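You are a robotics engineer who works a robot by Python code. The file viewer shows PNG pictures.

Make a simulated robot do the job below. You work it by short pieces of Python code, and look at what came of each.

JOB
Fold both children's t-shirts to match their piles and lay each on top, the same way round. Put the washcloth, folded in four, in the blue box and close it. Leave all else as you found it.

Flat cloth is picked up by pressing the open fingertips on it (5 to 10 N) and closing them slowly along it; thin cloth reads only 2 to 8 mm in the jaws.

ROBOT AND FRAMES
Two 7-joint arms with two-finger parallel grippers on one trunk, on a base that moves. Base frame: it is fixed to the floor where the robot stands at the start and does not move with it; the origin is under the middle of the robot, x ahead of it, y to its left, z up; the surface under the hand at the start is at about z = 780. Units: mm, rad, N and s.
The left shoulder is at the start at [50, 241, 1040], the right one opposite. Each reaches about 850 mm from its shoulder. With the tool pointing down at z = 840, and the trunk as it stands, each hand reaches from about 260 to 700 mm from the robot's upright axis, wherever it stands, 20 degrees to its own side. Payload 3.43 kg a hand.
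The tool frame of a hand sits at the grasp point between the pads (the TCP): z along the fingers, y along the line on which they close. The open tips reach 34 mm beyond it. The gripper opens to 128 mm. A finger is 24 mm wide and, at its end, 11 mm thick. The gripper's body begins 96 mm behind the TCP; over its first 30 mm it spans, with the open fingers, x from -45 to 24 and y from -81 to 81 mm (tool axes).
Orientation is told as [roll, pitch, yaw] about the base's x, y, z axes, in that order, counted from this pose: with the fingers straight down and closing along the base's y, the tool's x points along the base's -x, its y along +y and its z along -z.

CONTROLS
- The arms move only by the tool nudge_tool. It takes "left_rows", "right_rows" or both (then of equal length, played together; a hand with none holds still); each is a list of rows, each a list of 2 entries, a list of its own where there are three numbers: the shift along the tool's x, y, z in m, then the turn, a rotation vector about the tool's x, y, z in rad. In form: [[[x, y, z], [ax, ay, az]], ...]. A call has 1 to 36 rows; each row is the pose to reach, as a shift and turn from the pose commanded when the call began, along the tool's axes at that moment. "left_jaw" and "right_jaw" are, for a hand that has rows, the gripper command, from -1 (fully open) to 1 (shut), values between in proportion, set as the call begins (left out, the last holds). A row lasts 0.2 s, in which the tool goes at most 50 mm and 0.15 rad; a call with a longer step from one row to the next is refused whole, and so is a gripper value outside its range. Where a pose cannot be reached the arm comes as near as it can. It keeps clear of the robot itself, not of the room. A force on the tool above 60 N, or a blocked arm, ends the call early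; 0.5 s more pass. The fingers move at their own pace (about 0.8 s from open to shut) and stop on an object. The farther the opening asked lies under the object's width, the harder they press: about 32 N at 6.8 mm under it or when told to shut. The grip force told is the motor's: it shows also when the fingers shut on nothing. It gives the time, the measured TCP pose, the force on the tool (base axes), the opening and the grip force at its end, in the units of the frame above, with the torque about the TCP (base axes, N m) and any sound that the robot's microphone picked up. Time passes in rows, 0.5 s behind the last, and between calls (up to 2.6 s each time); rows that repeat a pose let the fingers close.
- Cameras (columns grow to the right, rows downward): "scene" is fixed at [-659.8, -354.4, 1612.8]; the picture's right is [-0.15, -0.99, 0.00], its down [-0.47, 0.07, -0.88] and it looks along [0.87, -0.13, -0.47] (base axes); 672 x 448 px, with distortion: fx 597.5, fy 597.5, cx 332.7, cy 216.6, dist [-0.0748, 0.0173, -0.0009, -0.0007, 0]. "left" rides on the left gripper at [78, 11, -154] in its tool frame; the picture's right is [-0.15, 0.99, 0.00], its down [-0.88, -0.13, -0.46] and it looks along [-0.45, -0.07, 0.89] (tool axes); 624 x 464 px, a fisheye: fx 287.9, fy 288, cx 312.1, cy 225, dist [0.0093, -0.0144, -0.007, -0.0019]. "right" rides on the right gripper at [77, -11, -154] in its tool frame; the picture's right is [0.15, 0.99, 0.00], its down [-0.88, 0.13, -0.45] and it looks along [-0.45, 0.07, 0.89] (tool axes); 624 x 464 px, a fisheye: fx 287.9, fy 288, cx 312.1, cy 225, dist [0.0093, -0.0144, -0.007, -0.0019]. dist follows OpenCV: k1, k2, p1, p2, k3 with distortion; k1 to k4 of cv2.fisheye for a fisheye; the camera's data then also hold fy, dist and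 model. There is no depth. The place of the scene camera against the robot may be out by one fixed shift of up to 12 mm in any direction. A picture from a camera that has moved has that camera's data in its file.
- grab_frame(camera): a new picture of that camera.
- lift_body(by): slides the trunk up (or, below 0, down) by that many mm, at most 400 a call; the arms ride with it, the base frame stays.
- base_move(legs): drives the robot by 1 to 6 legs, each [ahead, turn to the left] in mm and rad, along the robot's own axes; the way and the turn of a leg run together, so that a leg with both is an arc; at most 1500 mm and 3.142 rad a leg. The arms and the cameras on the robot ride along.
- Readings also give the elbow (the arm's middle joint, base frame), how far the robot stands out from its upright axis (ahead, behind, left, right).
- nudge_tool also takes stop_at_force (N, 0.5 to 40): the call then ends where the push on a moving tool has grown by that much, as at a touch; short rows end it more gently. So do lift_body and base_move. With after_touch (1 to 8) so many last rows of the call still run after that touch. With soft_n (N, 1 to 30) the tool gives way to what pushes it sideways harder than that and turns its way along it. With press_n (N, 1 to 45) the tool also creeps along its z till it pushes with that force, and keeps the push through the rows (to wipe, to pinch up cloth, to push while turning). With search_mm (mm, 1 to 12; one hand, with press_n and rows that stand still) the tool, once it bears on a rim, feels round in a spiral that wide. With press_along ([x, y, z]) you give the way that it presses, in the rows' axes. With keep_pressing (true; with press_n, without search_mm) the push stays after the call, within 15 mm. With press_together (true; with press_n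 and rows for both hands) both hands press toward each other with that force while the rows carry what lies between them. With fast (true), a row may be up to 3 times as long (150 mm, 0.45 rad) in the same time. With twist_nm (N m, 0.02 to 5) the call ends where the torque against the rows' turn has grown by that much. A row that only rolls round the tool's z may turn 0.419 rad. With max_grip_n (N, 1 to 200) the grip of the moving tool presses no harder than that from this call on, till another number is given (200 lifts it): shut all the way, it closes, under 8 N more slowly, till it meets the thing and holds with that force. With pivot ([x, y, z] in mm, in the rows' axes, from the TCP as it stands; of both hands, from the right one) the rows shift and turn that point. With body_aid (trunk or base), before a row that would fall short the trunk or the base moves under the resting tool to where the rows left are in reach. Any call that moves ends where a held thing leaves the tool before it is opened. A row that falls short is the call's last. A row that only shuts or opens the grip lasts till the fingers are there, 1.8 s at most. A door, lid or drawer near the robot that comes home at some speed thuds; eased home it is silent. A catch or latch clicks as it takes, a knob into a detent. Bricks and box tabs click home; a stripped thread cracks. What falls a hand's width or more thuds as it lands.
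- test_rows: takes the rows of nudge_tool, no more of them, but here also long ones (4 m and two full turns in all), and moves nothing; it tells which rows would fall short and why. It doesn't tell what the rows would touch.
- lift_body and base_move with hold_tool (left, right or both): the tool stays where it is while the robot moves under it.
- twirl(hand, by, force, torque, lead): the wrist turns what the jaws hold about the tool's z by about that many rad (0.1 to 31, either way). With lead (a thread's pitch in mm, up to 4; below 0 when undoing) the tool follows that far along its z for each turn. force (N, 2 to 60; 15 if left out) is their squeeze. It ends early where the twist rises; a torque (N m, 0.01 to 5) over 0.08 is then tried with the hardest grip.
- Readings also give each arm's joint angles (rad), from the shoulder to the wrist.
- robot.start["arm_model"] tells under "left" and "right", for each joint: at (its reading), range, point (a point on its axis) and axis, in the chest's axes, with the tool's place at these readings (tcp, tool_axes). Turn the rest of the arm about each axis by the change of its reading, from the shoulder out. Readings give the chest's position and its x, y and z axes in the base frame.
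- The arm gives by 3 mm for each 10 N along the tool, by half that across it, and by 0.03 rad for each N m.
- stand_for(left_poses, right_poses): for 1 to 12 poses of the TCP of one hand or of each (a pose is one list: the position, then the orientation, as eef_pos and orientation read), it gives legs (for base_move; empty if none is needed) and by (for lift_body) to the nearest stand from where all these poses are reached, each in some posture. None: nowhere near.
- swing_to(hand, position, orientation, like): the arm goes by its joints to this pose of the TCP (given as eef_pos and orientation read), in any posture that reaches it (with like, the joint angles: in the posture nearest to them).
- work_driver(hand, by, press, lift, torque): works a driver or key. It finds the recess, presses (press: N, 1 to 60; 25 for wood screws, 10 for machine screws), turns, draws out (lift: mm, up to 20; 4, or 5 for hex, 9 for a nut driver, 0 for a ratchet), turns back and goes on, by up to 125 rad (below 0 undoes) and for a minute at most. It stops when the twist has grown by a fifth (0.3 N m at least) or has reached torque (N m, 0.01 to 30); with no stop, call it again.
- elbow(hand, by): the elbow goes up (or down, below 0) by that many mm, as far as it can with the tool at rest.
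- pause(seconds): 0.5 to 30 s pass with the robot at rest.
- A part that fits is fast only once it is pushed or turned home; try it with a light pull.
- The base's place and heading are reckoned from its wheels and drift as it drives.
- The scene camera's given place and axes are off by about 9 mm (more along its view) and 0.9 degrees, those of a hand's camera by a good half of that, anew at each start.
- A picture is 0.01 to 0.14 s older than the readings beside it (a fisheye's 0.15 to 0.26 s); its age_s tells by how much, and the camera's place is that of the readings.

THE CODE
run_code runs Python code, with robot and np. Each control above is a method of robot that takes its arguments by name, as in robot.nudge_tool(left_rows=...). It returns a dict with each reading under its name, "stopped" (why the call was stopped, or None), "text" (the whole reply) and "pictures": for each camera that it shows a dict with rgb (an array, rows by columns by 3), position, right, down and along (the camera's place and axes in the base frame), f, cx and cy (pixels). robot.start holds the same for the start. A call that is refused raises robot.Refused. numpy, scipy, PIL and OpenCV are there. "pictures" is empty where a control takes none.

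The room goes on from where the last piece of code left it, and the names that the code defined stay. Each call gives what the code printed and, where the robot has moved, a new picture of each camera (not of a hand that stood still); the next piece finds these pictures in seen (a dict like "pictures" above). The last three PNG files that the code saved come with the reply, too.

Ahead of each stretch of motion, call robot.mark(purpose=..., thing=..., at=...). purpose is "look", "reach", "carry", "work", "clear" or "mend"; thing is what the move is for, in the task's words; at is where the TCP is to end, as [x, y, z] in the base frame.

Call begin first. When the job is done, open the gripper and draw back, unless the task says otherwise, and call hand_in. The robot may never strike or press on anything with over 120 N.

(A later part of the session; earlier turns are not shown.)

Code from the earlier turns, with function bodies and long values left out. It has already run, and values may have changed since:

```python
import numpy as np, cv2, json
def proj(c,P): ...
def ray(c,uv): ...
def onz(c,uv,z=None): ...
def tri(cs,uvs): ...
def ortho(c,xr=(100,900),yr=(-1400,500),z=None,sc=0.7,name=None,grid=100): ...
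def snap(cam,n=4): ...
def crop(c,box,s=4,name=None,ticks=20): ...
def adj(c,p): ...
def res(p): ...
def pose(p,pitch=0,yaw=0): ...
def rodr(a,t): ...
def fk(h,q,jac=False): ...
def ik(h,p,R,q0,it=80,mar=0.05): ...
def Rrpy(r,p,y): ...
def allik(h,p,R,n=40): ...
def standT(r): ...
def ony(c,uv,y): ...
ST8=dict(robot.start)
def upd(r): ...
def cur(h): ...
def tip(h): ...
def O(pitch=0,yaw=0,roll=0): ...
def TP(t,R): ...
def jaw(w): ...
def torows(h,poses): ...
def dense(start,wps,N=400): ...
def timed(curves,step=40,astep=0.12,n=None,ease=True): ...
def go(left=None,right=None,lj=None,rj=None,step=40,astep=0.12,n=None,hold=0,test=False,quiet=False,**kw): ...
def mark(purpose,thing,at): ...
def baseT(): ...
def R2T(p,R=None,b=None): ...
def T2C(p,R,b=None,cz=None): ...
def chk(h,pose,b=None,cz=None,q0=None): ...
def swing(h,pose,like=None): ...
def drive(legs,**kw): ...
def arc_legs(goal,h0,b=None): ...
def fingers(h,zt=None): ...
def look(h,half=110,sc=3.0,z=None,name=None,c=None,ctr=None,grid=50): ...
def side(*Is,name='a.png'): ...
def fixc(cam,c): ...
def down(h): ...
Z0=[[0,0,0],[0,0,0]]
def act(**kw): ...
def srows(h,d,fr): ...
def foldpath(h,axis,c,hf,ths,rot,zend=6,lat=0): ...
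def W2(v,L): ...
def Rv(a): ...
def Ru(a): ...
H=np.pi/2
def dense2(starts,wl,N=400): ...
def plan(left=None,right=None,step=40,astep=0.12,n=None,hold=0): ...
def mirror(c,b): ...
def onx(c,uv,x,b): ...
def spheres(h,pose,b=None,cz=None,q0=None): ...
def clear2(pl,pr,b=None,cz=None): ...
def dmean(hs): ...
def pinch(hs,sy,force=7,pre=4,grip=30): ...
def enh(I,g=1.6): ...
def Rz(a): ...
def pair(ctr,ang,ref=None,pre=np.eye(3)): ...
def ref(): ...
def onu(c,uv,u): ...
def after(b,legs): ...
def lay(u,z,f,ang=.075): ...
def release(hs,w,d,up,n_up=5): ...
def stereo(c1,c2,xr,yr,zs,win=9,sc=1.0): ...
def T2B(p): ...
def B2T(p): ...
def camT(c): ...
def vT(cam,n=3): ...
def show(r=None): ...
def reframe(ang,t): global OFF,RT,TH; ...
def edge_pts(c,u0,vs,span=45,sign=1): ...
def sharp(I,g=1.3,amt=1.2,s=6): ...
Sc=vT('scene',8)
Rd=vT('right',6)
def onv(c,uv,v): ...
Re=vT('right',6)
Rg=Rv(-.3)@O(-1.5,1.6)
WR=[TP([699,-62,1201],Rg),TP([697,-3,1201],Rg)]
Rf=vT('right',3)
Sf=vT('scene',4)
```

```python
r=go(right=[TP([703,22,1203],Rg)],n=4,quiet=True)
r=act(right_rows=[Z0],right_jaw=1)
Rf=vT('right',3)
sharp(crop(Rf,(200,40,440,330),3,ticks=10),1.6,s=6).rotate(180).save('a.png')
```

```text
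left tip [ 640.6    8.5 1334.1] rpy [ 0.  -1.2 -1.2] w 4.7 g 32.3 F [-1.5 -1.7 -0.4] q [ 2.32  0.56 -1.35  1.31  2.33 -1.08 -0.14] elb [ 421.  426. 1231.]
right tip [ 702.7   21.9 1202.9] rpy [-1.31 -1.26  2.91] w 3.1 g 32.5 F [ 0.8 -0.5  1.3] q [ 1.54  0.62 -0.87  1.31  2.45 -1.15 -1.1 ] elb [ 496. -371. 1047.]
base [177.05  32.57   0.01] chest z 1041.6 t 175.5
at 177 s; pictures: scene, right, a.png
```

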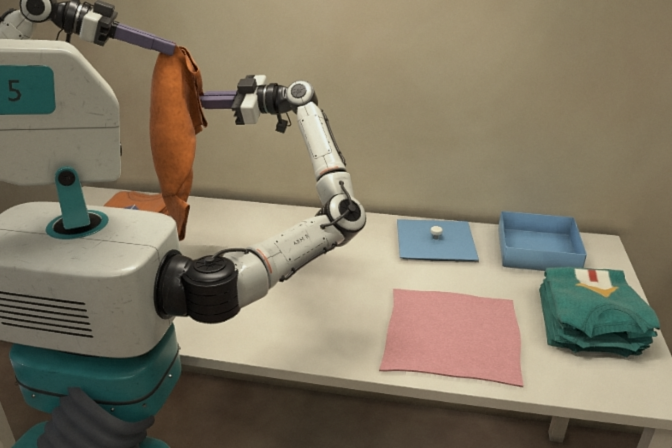

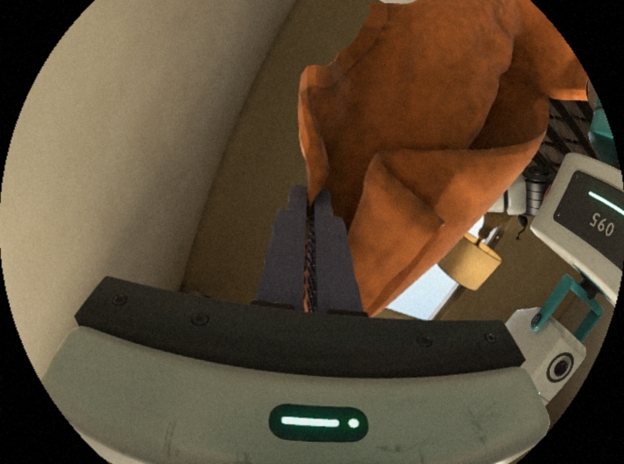

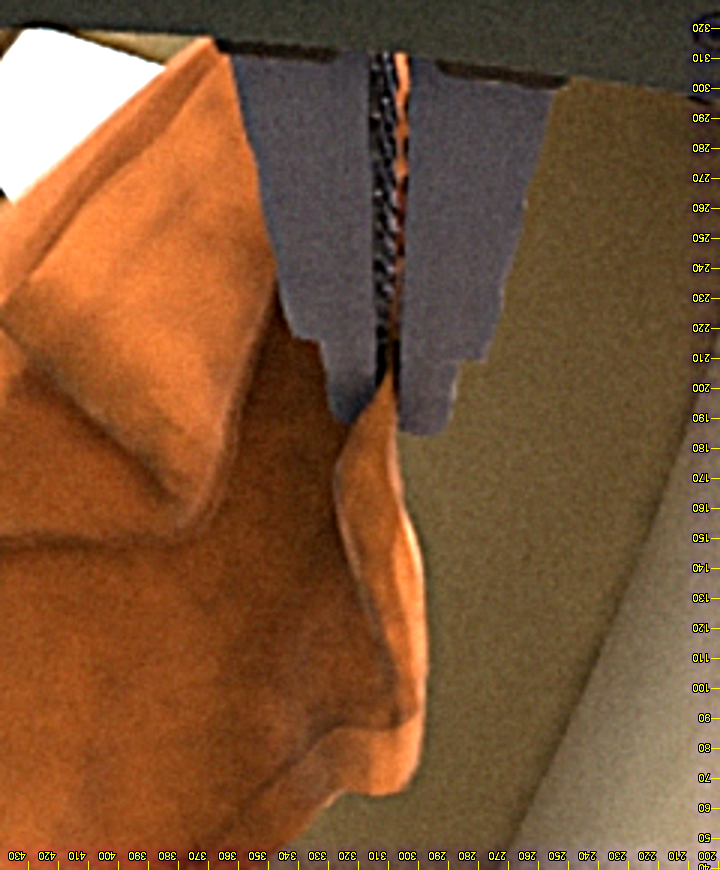

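```python
mark('work','orange t-shirt',cur('right')[0]+[0,0,130])
r=upd(robot.lift_body(by=130));show(r)
WL=[TP([635,50,1420],O(-1.2,-1.2)),TP([630,75,1350],O(-1.15,-1.2))]
WR=[TP([685,5,1340],Rv(-.15)@O(-1.25,1.6)),TP([660,-20,1340],O(-.95,1.57))]
for a_,b_ in zip(WL,WR):print(clear2(a_,b_))
go(WL,WR,step=30,test=True)
```

```text
left tip [ 640.8    8.9 1463.1] rpy [ 0.  -1.2 -1.2] w 4.7 g 31.4 F [-1.9  0.3 -1.3] q [ 2.32  0.56 -1.35  1.31  2.33 -1.08 -0.14] elb [ 421.  426. 1360.]
right tip [ 703.1   21.5 1331.9] rpy [-1.32 -1.26  2.91] w 3.1 g 31.6 F [1.6 0.3 1.4] q [ 1.54  0.62 -0.88  1.31  2.46 -1.15 -1.11] elb [ 495. -372. 1177.]
base [177.05  32.57   0.01] chest z 1171.3 t 179.5
clear 83 (13,13) L [ 2.23  0.74 -1.32  1.51  2.31 -1.06 -0.16] 0 R [ 1.89  0.68 -1.24  1.25  2.56 -1.25 -0.92] 0 lowest 1206
clear 81 (12,13) L [ 2.16  0.89 -1.37  1.72  2.32 -1.   -0.19] 0 R [ 2.1   0.6  -1.33  1.1   2.48 -1.54 -0.69] 0 lowest 1239
8 rows: every row is in reach
at 180 s; pictures: scene, right, left
```

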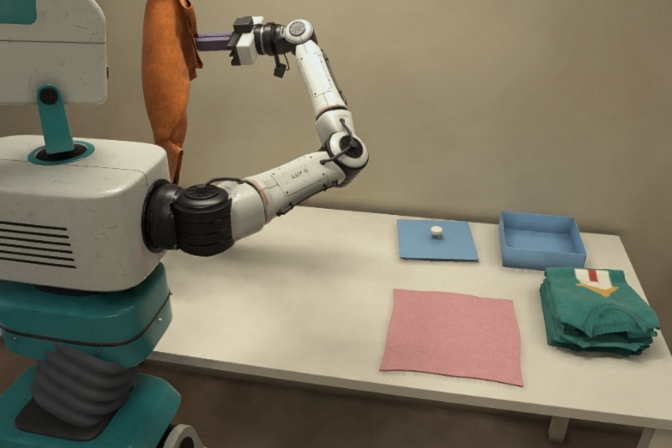

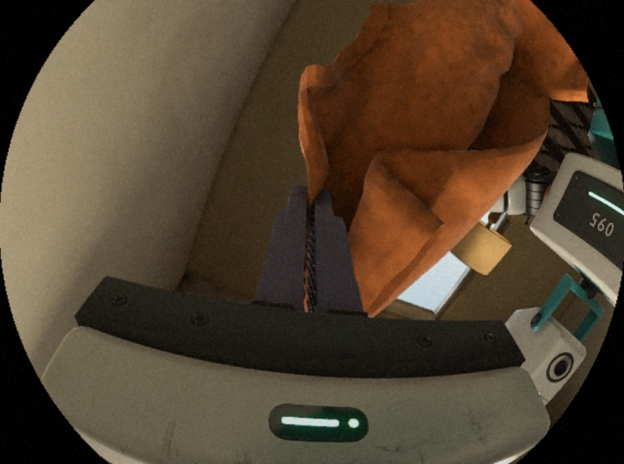

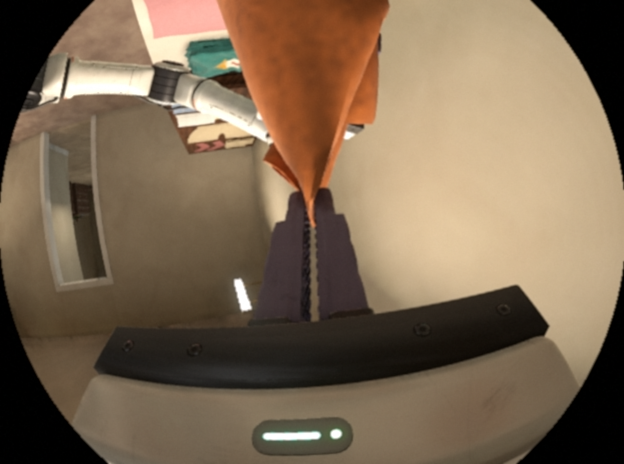

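```python
r=go(WL,WR,step=30,quiet=True)
WL=[TP([625,120,1345],O(-1.15,-1.25)),TP([620,200,1280],O(-1.2,-1.35)),TP([620,240,1170],O(-1.25,-1.45)),TP([620,230,1090],O(-1.3,-1.5))]
WR=[TP([657,-25,1338],O(-.85,1.57)@Rz(.15)),TP([650,-40,1333],O(-.75,1.57)@Rz(1.1)),TP([645,-55,1328],O(-.7,1.57)@Rz(2.1)),TP([640,-65,1322],O(-.7,1.57)@Rz(3.1))]
a=plan(WL,WR,step=40,astep=.135)
for k in a: a[k]=[Z0]*3+a[k]
print(len(a['left_rows']),robot.test_rows(**a)['text'])
mark('work','orange t-shirt',WR[-1][0])
r=act(**a,left_jaw=-1)
```

```text
29 every row is in reach
left tip [ 621.2  231.1 1090.4] rpy [ 0.02 -1.29 -1.51] w 127.9 g 0.0 F [-2.6  0.9 -0.1] q [ 1.46  1.35 -1.47  1.71  2.82 -1.16 -1.45] elb [ 311.  574. 1164.]
right tip [ 639.5  -65.4 1322.5] rpy [ 0.03  0.7  -1.52] w 3.1 g 31.8 F [ 0.8 -1.1  0.7] q [ 2.35  0.6  -1.68  1.09  2.59 -1.68  2.34] elb [ 426. -364. 1357.]
base [177.05  32.57   0.01] chest z 1171.7 t 190.2
at 190 s; pictures: scene, right, left
```

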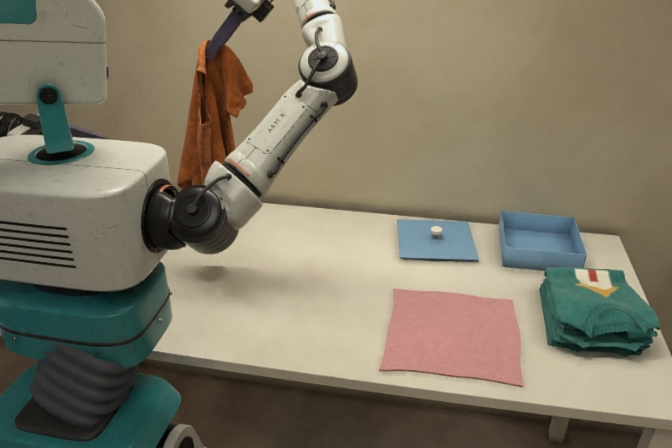

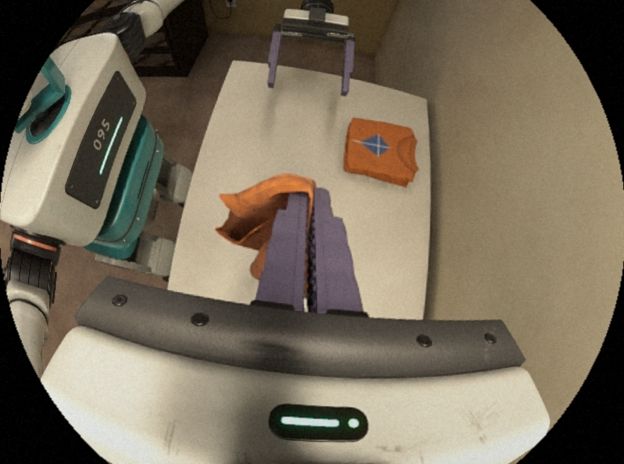

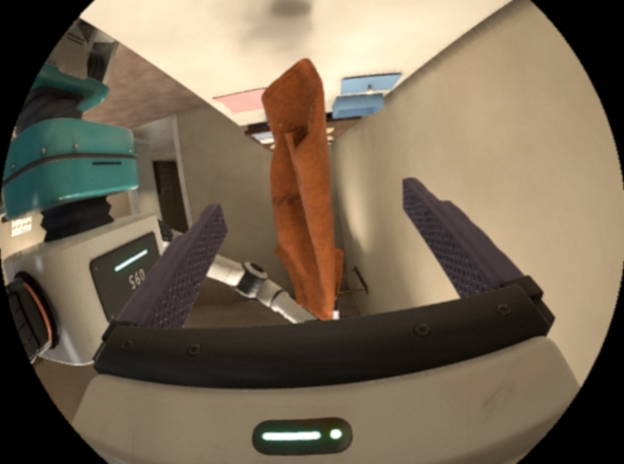

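```python
Lg=vT('left',8);Rg_=vT('right',5);Sg=vT('scene',8)
side(sharp(crop(Lg,(245,45,365,330),4,ticks=20),1.4,s=8).rotate(180),sharp(crop(Sg,(165,25,275,200),6,ticks=10),1.5,s=8),sharp(crop(Rg_,(200,160,330,290),3,ticks=20),1.5))
```

```text
at 191 s; pictures: a.png
```

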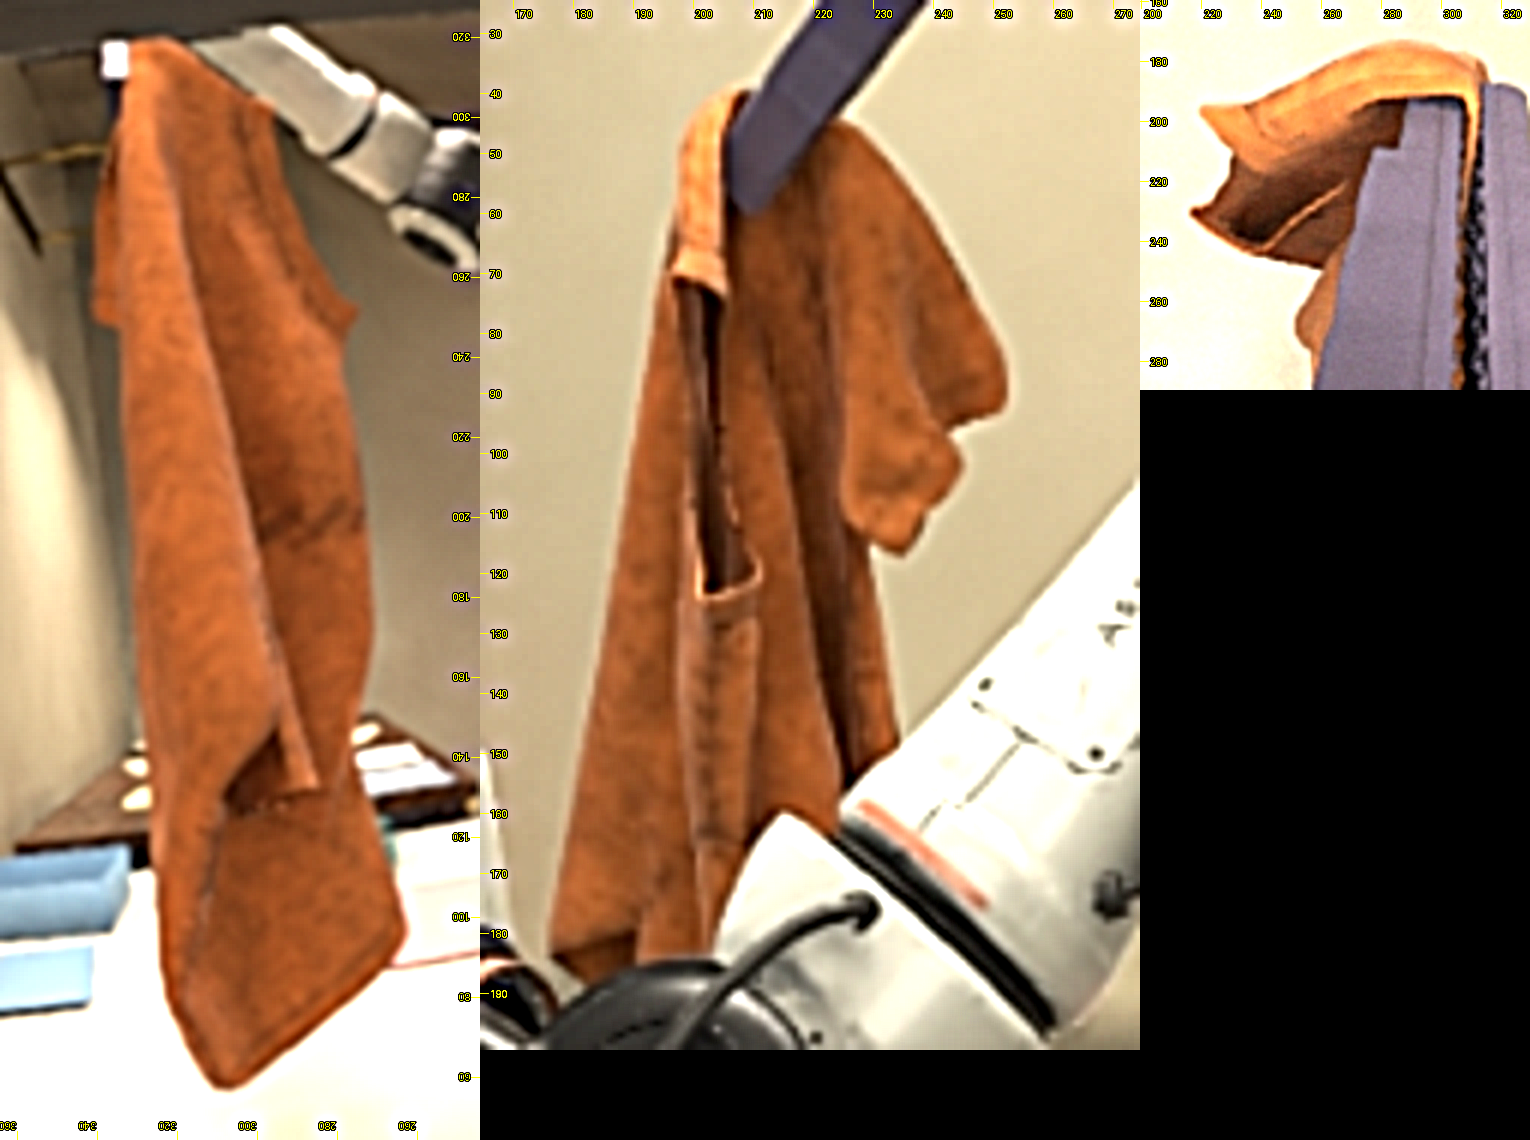

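```python
n1=tri([Sg,Lg],[(200,70),(296,302)]);n2=tri([Sg,Lg],[(204,123),(276,251)]);sm=tri([Sg,Lg],[(204,164),(274,199)])
print(n1,n2,sm,sep='\n')
print('hem low',onv(Lg,[(308,58)],-65),'fold',tri([Sg,Lg],[(176,183),(285,132)]))
def turned(p,ang,newtip):
    t=tip('right');return np.array(newtip)+Rz(ang)@(np.array(p)-t)
for ang,nt in((-.6,[720,0,1335]),(-.8,[720,0,1335]),(-.7,[740,20,1335])):
    Rr=Rz(ang)@cur('right')[1];s=turned(sm[0],ang,nt);yw=.35+ang
    print(ang,s.round(),clear2(TP(s+Rz(yw)@[-60,0,0],O(-1.35,yw)),TP(nt,Rr)));print('   ',chk('right',TP(nt,Rr),q0=np.array(ST8['right_joint angles'])))
```

```text
(array([ 570.71,  -77.52, 1312.96]), [1.2539074168579678, 1.2539074168582423])
(array([ 550.81,  -83.43, 1207.83]), [2.799630194398998, 2.7996301943987087])
(array([ 565.52,  -66.99, 1109.7 ]), [2.3764849644858748, 2.376484964485382])
hem low [[659.82 -65.   864.66]] fold (array([ 611.41,   32.29, 1021.51]), [14.076381729173852, 14.076381729173988])
-0.6 [ 658.   40. 1122.] clear 219 (12,12) L [ 2.28  0.12 -1.91  2.46  0.74 -1.67  2.28] 35 R [ 2.52  0.39 -1.96  1.09  2.52 -1.31  2.85] 0 lowest 1058
    (array([ 2.47,  0.41, -1.85,  1.09,  2.42, -1.34,  2.9 ]), np.float64(0.2), np.float64(0.0), array([ 237., -346.,  225.]))
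-0.8 [ 667.   52. 1122.] clear 219 (12,12) L [ 1.74  0.68 -1.58  2.46  0.45 -1.33  1.54] 63 R [ 2.75  0.29 -2.31  1.2   2.75 -1.14  2.95] 0 lowest 1058
    (array([ 2.75,  0.29, -2.31,  1.2 ,  2.75, -1.14,  2.95]), np.float64(0.0), np.float64(0.0), array([ 178., -315.,  273.]))
-0.7 [ 682.   66. 1122.] clear 219 (12,12) L [ 1.95  0.56 -1.78  2.46  0.45 -1.46  1.79] 53 R [ 2.52  0.3  -1.99  1.03  2.5  -1.27  2.95] 0 lowest 1058
    (array([ 2.52,  0.3 , -1.98,  1.03,  2.49, -1.27,  2.95]), np.float64(0.0), np.float64(0.0), array([ 233., -315.,  240.]))
at 191 s; pictures: none, as the robot has not moved
```

```python
qr=np.array(ST8['right_joint angles'])
for ang,nt in((-.6,[760,0,1325]),(-.7,[770,-10,1320])):
    Rr=Rz(ang)@cur('right')[1];s=turned(sm[0],ang,nt)
    print(ang,s.round(),chk('right',TP(nt,Rr),q0=qr))
    for yw in(-.55,-.75):
      for back in(-70,20):
        print('   ',yw,back,clear2(TP(s+Rz(yw)@[back,0,0],O(-1.3,yw)),TP(nt,Rr)))
```

```text
-0.6 [ 698.   40. 1112.] (array([ 2.39,  0.33, -1.85,  0.91,  2.42, -1.36,  2.8 ]), np.float64(0.1), np.float64(0.0), array([ 260., -322.,  214.]))
    -0.55 -70 clear 226 (12,12) L [ 1.73  0.9  -1.63  2.46  0.46 -0.99  1.41] 34 R [ 2.43  0.31 -1.96  0.91  2.52 -1.34  2.76] 0 lowest 1059
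    -0.55 20 clear 192 (20,12) L [ 1.95  0.67 -1.92  2.28  0.31 -0.94  1.71] 0 R [ 2.43  0.31 -1.96  0.91  2.52 -1.34  2.76] 0 lowest 1059
    -0.75 -70 clear 227 (13,12) L [ 1.85  1.14 -1.8   2.46  0.49 -0.56  1.27] 6 R [ 2.43  0.31 -1.96  0.91  2.52 -1.34  2.76] 0 lowest 1059
    -0.75 20 clear 193 (23,12) L [ 1.82  0.83 -1.8   2.22  0.39 -0.61  1.42] 0 R [ 2.43  0.31 -1.96  0.91  2.52 -1.34  2.76] 0 lowest 1059
-0.7 [ 712.   36. 1107.] (array([ 2.41,  0.34, -1.89,  0.96,  2.38, -1.32,  2.9 ]), np.float64(0.0), np.float64(0.0), array([ 255., -328.,  217.]))
    -0.55 -70 clear 225 (12,12) L [ 1.82  0.88 -1.77  2.46  0.36 -0.98  1.53] 22 R [ 2.45  0.33 -1.99  0.96  2.48 -1.29  2.86] 0 lowest 1054
    -0.55 20 clear 192 (20,12) L [ 1.92  0.65 -1.91  2.23  0.29 -0.91  1.7 ] 0 R [ 2.45  0.33 -1.99  0.96  2.48 -1.29  2.86] 0 lowest 1054
    -0.75 -70 clear 227 (12,12) L [ 1.87  1.1  -1.86  2.44  0.4  -0.57  1.35] 0 R [ 2.45  0.33 -1.99  0.96  2.48 -1.29  2.86] 0 lowest 1054
    -0.75 20 clear 193 (20,12) L [ 1.79  0.8  -1.79  2.17  0.38 -0.59  1.4 ] 0 R [ 2.45  0.33 -1.99  0.96  2.48 -1.29  2.86] 0 lowest 1054
at 191 s; pictures: none, as the robot has not moved
```

```python
ang=-.7;nt=[775,-10,1320];Rr=Rz(ang)@cur('right')[1];s=turned(sm[0],ang,nt);print(s)
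yw=-.88
WL=[TP([640,200,1100],O(-1.3,-1.2)),TP(s+Rz(yw)@[-85,0,0]+[0,0,12],O(-1.35,yw))]
WR=[TP([710,-40,1322],Rz(ang/2)@cur('right')[1]),TP(nt,Rr)]
for a_,b_ in zip(WL,WR):print(clear2(a_,b_))
go(WL,WR,step=25,astep=.08,test=True)
mark('reach','orange t-shirt',s)
r=go(WL,WR,step=25,astep=.08,lj=55)
```

```text
[ 717.39   36.48 1107.23]
clear 310 (12,12) L [ 1.7   1.45 -1.71  2.    2.74 -0.7  -1.26] 0 R [ 2.44  0.48 -1.91  1.03  2.59 -1.45  2.53] 0 lowest 1046
clear 225 (13,12) L [ 1.83  1.23 -1.83  2.35  0.69 -0.26  0.96] 0 R [ 2.44  0.31 -1.99  0.93  2.48 -1.3   2.85] 0 lowest 1055
12 rows: every row is in reach
left tip [ 662.4  101.4 1120.1] rpy [-0.01 -1.35 -0.87] w 55.0 g 0.0 F [-2.  -0.1  0.4] q [ 1.64  1.24 -1.61  2.36  0.83 -0.31  0.8 ] elb [ 342.  564. 1179.]
right tip [ 775.7   -9.4 1320.2] rpy [ 0.04  0.7  -2.22] w 3.1 g 31.9 F [ 0.1  0.3 -0.2] q [ 2.39  0.33 -1.86  0.93  2.36 -1.34  2.89] elb [ 442. -288. 1386.]
base [177.05  32.57   0.01] chest z 1171.6 t 194.5
at 195 s; pictures: scene, right, left
```

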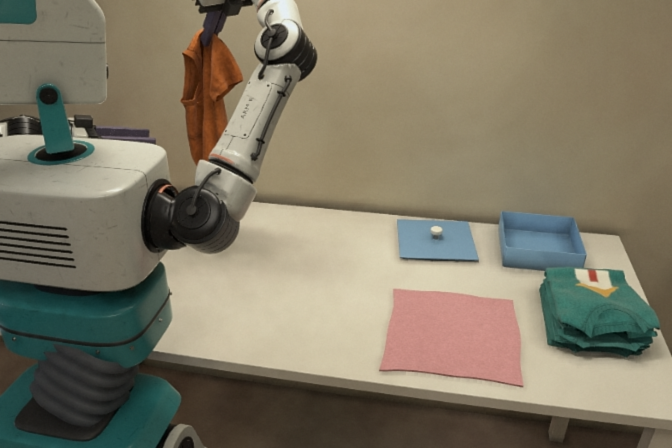

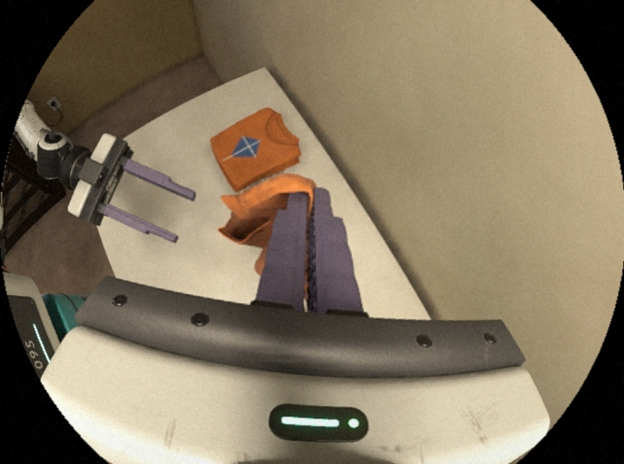

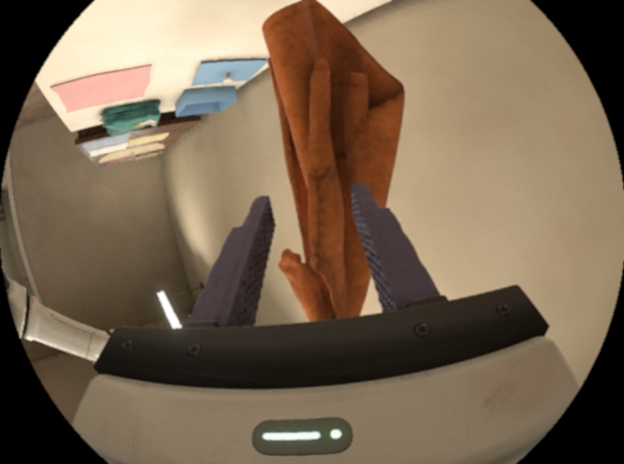

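```python
Lh=vT('left',6);Sh=vT('scene',8);Rh=vT('right',4)
side(sharp(crop(Lh,(255,0,415,330),3,ticks=20),1.6,s=8).rotate(180),sharp(crop(Sh,(165,25,255,185),6,ticks=10),1.5,s=8))
print(proj(Sh,s),proj(Lh,s))
for d in((189,146),(191,146),(193,146)):print(tri([Sh,Lh],[d,(319,172)]))
```

```text
[187.04 137.41] [313.05 176.2 ]
(array([ 720.21,   36.94, 1094.63]), [10.12609952736058, 10.126099527360173])
(array([ 722.97,   33.14, 1094.42]), [10.691824743085094, 10.691824743084702])
(array([ 725.73,   29.33, 1094.21]), [11.258790954409827, 11.258790954409795])
at 198 s; pictures: a.png
```

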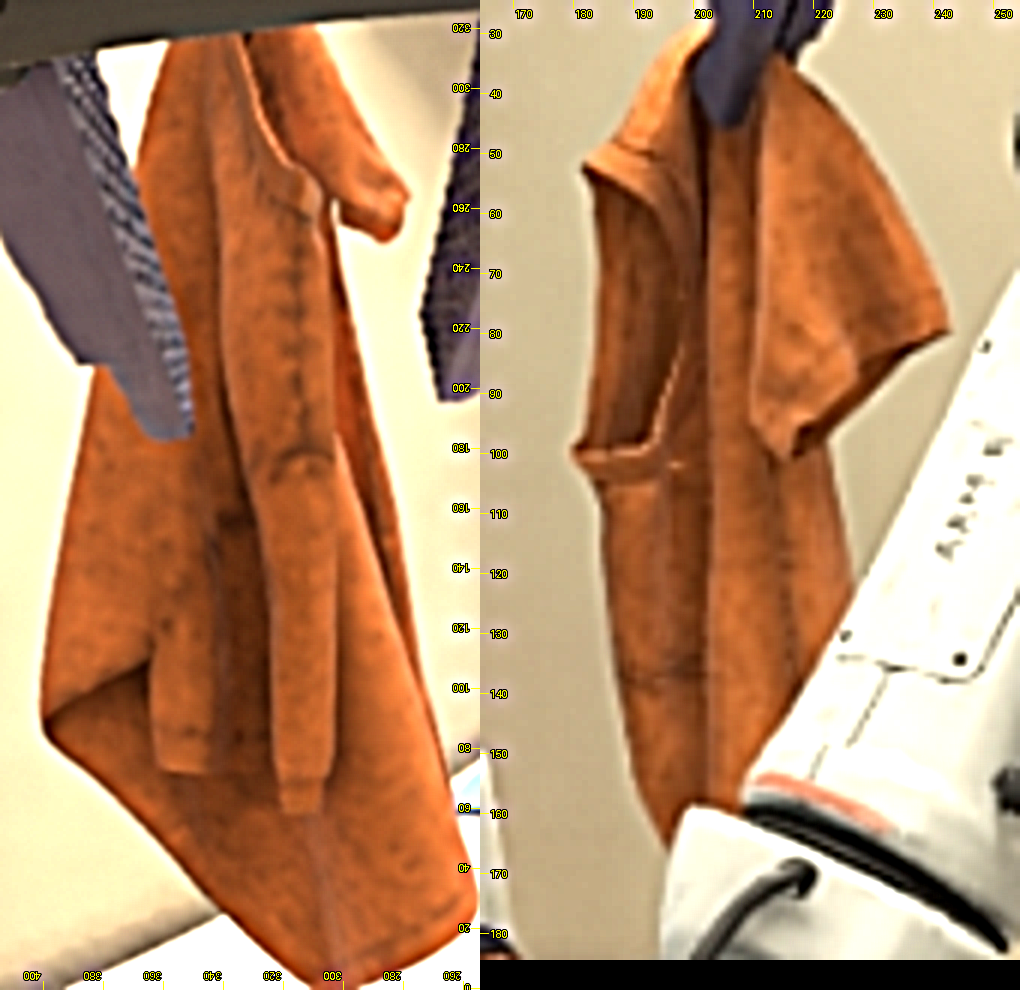

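```python
s,e=tri([Sh,Lh],[(187.3,138),(318,176)]);print(s,e)
Rl=O(-1.35,yw);d=Rl[:,2]
r=go([TP(s-35*d,Rl),TP(s+27*d,Rl)],lj=46,step=18,quiet=True)
r=act(left_rows=[Z0],left_jaw=1)
```

```text
[ 721.36   38.17 1106.04] [1.8967977694059444, 1.8967977694061202]
left tip [ 737.8   18.  1100.1] rpy [-0.01 -1.35 -0.87] w 2.7 g 31.6 F [-3.   0.4  1.4] q [ 1.5   0.84 -1.53  2.06  0.59 -0.4   0.97] elb [ 445.  495. 1156.]
right tip [ 775.7   -9.6 1320. ] rpy [ 0.03  0.7  -2.22] w 3.1 g 31.4 F [-0.2 -0.2  0.1] q [ 2.39  0.33 -1.86  0.93  2.36 -1.34  2.89] elb [ 442. -288. 1385.]
base [177.05  32.57   0.01] chest z 1170.5 t 201.2
at 201 s; pictures: scene, left
```

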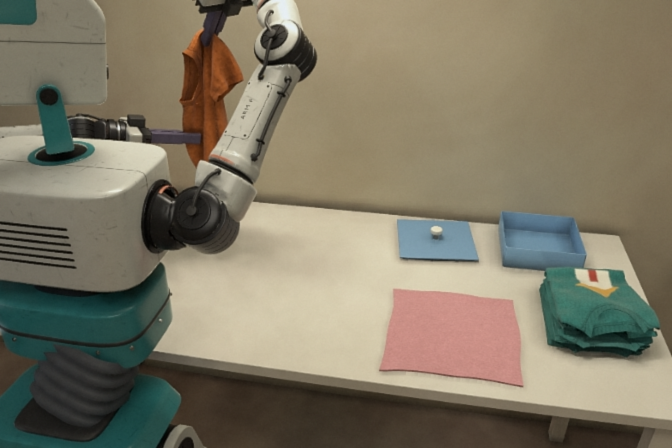

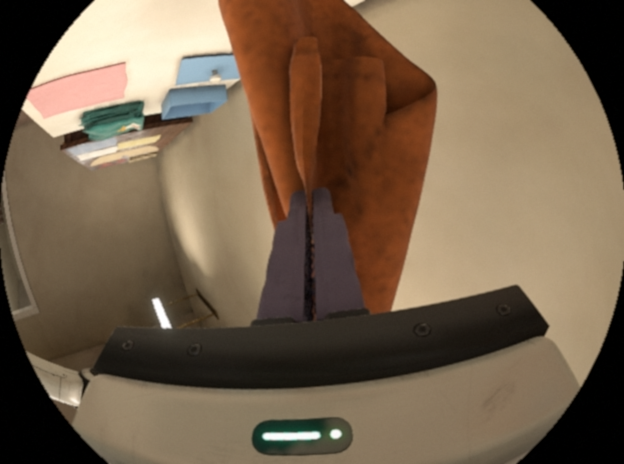

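```python
WL=[TP([725,70,1165],O(-1.0,-1.15)),TP([700,98,1220],O(-.65,-1.45)),TP([690,104,1240],O(-.5,-H))]
WR=[TP([745,-80,1305],O(.62,-1.95)),TP([705,-132,1260],O(.54,-1.68)),TP([690,-144,1240],O(.5,-H))]
for a_,b_ in zip(WL,WR):print(clear2(a_,b_), np.linalg.norm(a_[0]+34*a_[1][:,2]-b_[0]-34*b_[1][:,2]).round())
go(WL,WR,step=25,astep=.1,test=True)
mark('work','orange t-shirt',WL[-1][0])
r=go(WL,WR,step=25,astep=.1)
Li=vT('left',4);Si=vT('scene',6);Ri=vT('right',4)
side(sharp(crop(Si,(110,20,310,280),4),1.3,s=8),sharp(crop(Li,(200,0,420,240),3),1.3))
```

```text
clear 177 (12,12) L [ 1.88  0.83 -1.54  1.71  2.11 -0.83 -0.34] 0 R [ 2.37  0.4  -1.94  0.79  2.55 -1.59  2.46] 0 lowest 1173 206.0
clear 212 (12,12) L [ 2.05  0.55 -1.48  1.19  2.27 -1.52 -0.64] 0 R [ 2.34  0.54 -1.95  0.92  2.54 -1.72  2.19] 0 lowest 1246 234.0
clear 230 (12,12) L [ 2.12  0.39 -1.49  0.97  2.25 -1.75 -0.77] 0 R [ 2.33  0.58 -1.95  0.98  2.53 -1.75  2.1 ] 0 lowest 1272 248.0
13 rows: every row is in reach
left tip [ 688.5  103.9 1240. ] rpy [ 0.   -0.5  -1.57] w 2.7 g 32.1 F [ 0.3 -1.1 -1.6] q [ 2.22  0.41 -1.7   1.    2.41 -1.67 -0.82] elb [ 461.  381. 1345.]
right tip [ 689.6 -143.7 1239.8] rpy [ 0.    0.5  -1.57] w 3.1 g 32.0 F [1.2 0.6 1.3] q [ 2.26  0.62 -1.78  1.01  2.41 -1.78  2.16] elb [ 441. -368. 1336.]
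base [177.05  32.57   0.01] chest z 1171.2 t 206.2
at 207 s; pictures: scene, right, left, a.png
```

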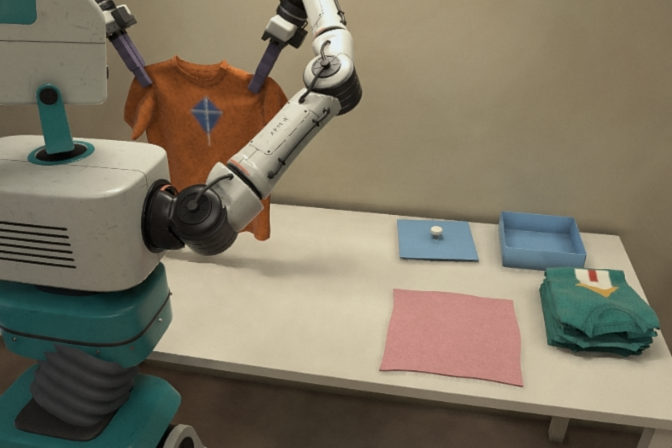

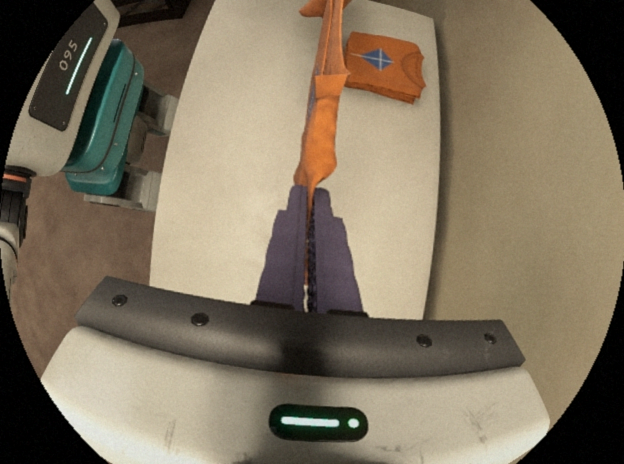

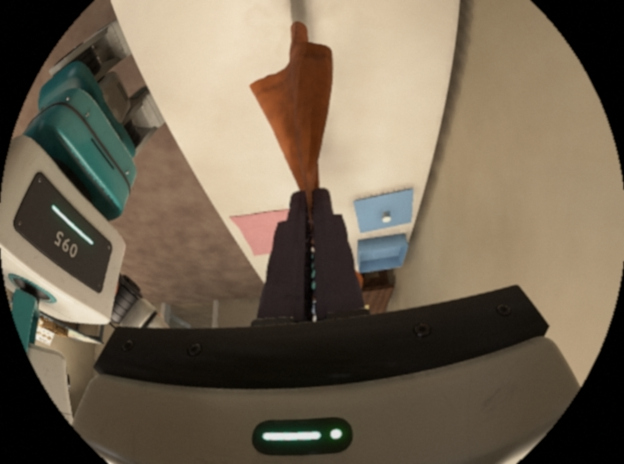

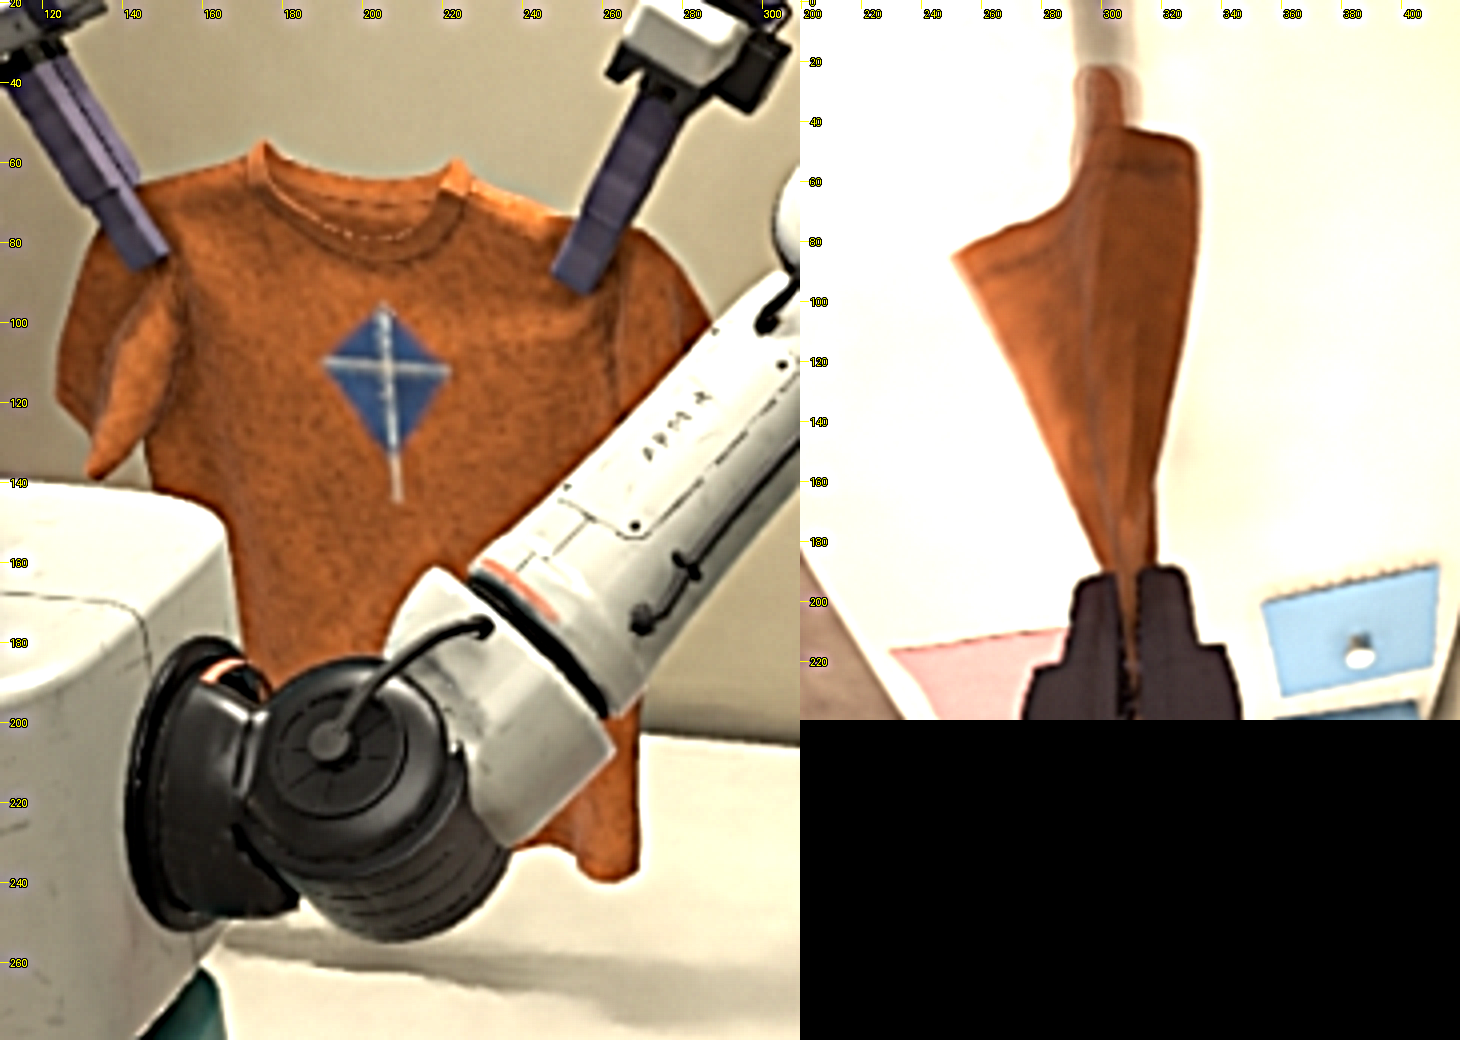

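```python
print(onu(Si,[(255,238),(238,232),(175,55),(224,59),(150,84),(249,90),(266,230)],690).round())
def both(u,z,ro,ti,half=124,vc=-20):
    return TP([u,vc+half,z],Rv(ro)@O(-ti,-H)),TP([u,vc-half,z],Rv(ro)@O(ti,-H))
W=[both(800,1235,-.35,.45),both(895,1205,-.7,.4),both(868,1155,-.65,.38),both(768,1060,-.5,.36),both(628,920,-.45,.36),both(548,836,-.48,.36),both(515,797,-.5,.36)]
for a_,b_ in W:print(clear2(a_,b_))
WL=[w[0] for w in W];WR=[w[1] for w in W]
go(WL,WR,step=32,test=True)
```

```text
[[ 690. -127.  863.]
 [ 690.  -84.  875.]
 [ 690.   30. 1311.]
 [ 690.  -83. 1307.]
 [ 690.   99. 1242.]
 [ 690. -136. 1241.]
 [ 690. -157.  889.]]
clear 229 (12,12) L [ 2.09  0.31 -1.54  0.83  2.03 -1.51 -1.03] 0 R [ 2.25  0.51 -1.91  0.87  2.33 -1.48  1.89] 0 lowest 1270
clear 228 (12,12) L [ 2.01  0.34 -1.63  0.95  1.82 -1.1  -1.08] 0 R [ 2.15  0.55 -1.92  1.    2.12 -1.03  1.83] 0 lowest 1240
clear 227 (12,12) L [ 1.99  0.43 -1.69  1.18  1.77 -1.05 -0.93] 0 R [ 2.15  0.65 -1.97  1.23  2.05 -0.97  1.96] 0 lowest 1197
clear 226 (20,32) L [ 1.99  0.61 -1.79  1.65  1.69 -1.   -0.61] 0 R [ 2.19  0.85 -2.07  1.7   1.9  -0.91  2.24] 0 lowest 1122
clear 226 (20,32) L [ 1.96  0.74 -2.09  2.23  1.16 -0.81  0.01] 0 R [ 2.09  1.14 -2.25  2.28  1.33 -0.77  2.71] 0 lowest 988
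clear 226 (20,32) L [ 1.78  0.66 -2.3   2.44  0.51 -0.91  0.54] 0 R [ 1.59  1.3  -2.12  2.46  0.72 -0.77  2.95] 6 lowest 900
clear 226 (20,32) L [ 1.63  0.59 -2.39  2.46  0.24 -1.03  0.7 ] 1 R [ 0.89  1.35 -1.63  2.46  0.45 -0.77  2.95] 12 lowest 859
26 rows: right hand would fall short: row 25, 26 (row 25: joint 4, 7 at its end (1 is at the shoulder); short by 12.0 mm and 0.0 rad; the last pose is in reach with the trunk moved by 50.0 mm; with body_aid the robot looks for a place from which the rows are in reach)
at 207 s; pictures: scene
```

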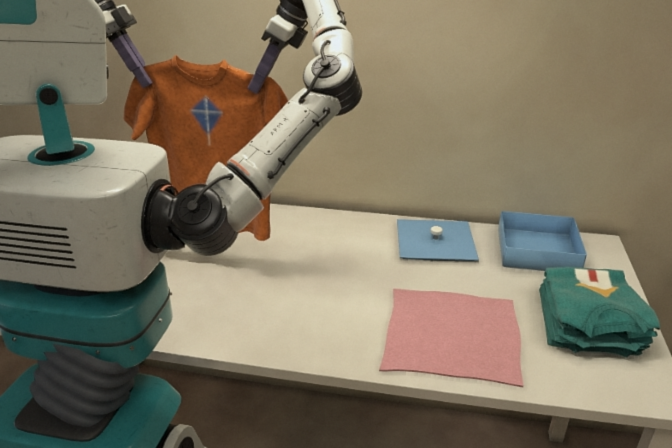

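```python
W=[both(800,1230,-.35,.45),both(895,1195,-.7,.4),both(868,1145,-.65,.38),both(772,1050,-.5,.36),both(640,918,-.4,.36),both(560,838,-.36,.36),both(528,799,-.36,.36)]
print(clear2(*W[-1]))
WL=[w[0] for w in W];WR=[w[1] for w in W]
a=plan(WL,WR,step=32);t=robot.test_rows(**a)['text'];print(t)
if t.startswith('every'):
    mark('carry','orange t-shirt',WL[-1][0])
    r=act(**a)
    Li=vT('left',4);Ri=vT('right',4)
    side(ortho(Li,xr=(400,980),yr=(-330,290),sc=1.2,z=783,grid=50),ortho(Ri,xr=(400,980),yr=(-330,290),sc=1.2,z=783,grid=50))
```

```text
clear 226 (20,32) L [ 1.69  0.66 -2.29  2.38  0.57 -0.85  0.48] 0 R [ 1.51  1.27 -2.12  2.42  0.76 -0.76  2.95] 0 lowest 876
every row is in reach
left tip [529.8 104.  798.4] rpy [ 0.39 -0.34 -1.71] w 2.7 g 31.9 F [-0.7 -1.6  1.8] q [ 1.62  0.7  -2.23  2.38  0.58 -0.88  0.41] elb [ 472.  466. 1171.]
right tip [ 526.9 -144.6  799.4] rpy [ 0.38  0.33 -1.44] w 3.1 g 31.5 F [0.8 1.7 0. ] q [ 1.43  1.29 -2.04  2.44  0.76 -0.78  2.93] elb [ 336. -499. 1148.]
base [177.05  32.57   0.01] chest z 1171.6 t 212.8
at 213 s; pictures: scene, right, left, a.png
```

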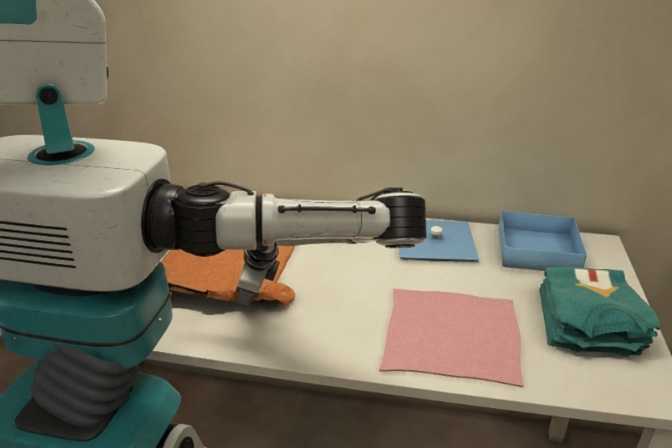

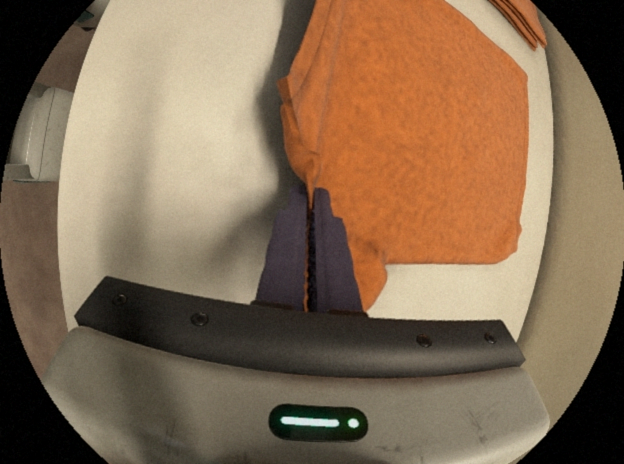

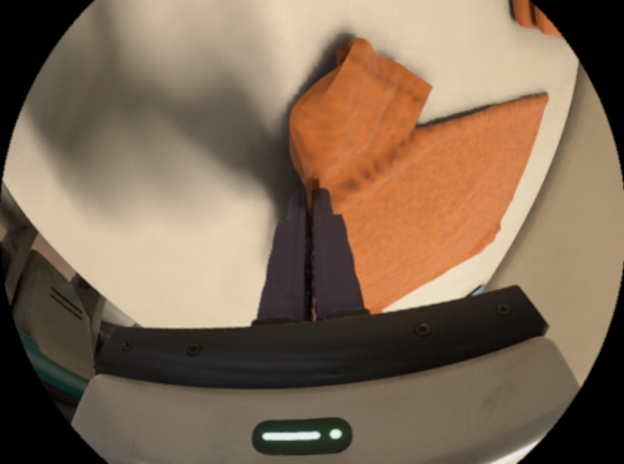

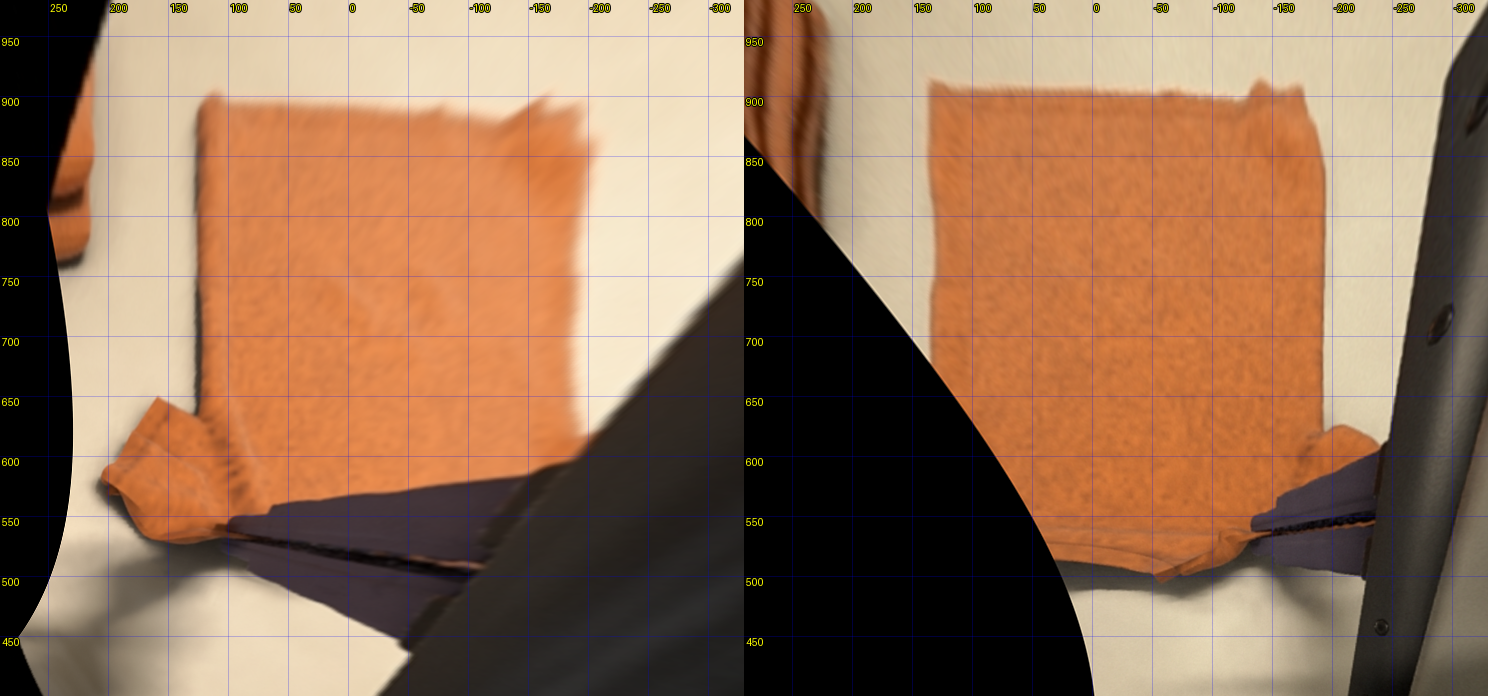

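```python
tl=tip('left');tr=tip('right');Rl=cur('left')[1];Rr=cur('right')[1]
WL=[TP(tl-22*Rl[:,2]+[-8,0,0],Rl),TP(tl-60*Rl[:,2]+[-8,0,0],Rv(-.25)@O(-.3,-1.5)),TP([580,110,950],O(-.1,-.8)),TP([670,60,985],O(-.05,-.2))]
WR=[TP(tr-22*Rr[:,2]+[-8,0,0],Rr),TP(tr-60*Rr[:,2]+[-8,0,0],Rv(-.25)@O(.3,-1.5)),TP([560,-210,940],O(.05,-.8)),TP([610,-240,960],O(-.05,-.2))]
for a_,b_ in zip(WL,WR):print(clear2(a_,b_))
a=plan(WL,WR,step=32)
for k in a: a[k]=[Z0,Z0]+a[k]
t=robot.test_rows(**a)['text'];print(t)
if t.startswith('every'):
    mark('clear','orange t-shirt',WL[-1][0])
    r=act(**a,left_jaw=jaw(36),right_jaw=jaw(36))
    Li=vT('left',4);Ri=vT('right',4)
    side(ortho(Li,xr=(400,980),yr=(-330,290),sc=1.2,z=783,grid=50),ortho(Ri,xr=(400,980),yr=(-330,290),sc=1.2,z=783,grid=50))
```

```text
clear 242 (20,32) L [ 1.73  0.71 -2.29  2.46  0.59 -0.87  0.46] 0 R [ 1.74  1.31 -2.32  2.46  0.85 -0.73  2.89] 9 lowest 896
clear 246 (17,32) L [ 1.81  0.76 -2.15  2.46  1.   -0.93  0.32] 7 R [ 2.01  1.29 -2.37  2.46  1.27 -0.89  2.66] 10 lowest 945
clear 184 (14,32) L [ 2.01  0.51 -1.91  1.98  1.83 -1.24  0.57] 0 R [ 2.2   0.97 -2.19  2.08  1.88 -1.33  1.77] 0 lowest 1064
clear 134 (16,31) L [ 2.    0.2  -1.9   1.42  1.98 -1.38  0.91] 0 R [ 2.17  0.98 -2.12  1.96  1.81 -1.4   1.09] 0 lowest 1086
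right hand would fall short: row 5 (row 5: joint 4 at its end (1 is at the shoulder); short by 30.0 mm and 0.105 rad; another posture of the arm reaches the last pose; with body_aid the robot looks for a place from which the rows are in reach)
at 213 s; pictures: scene
```

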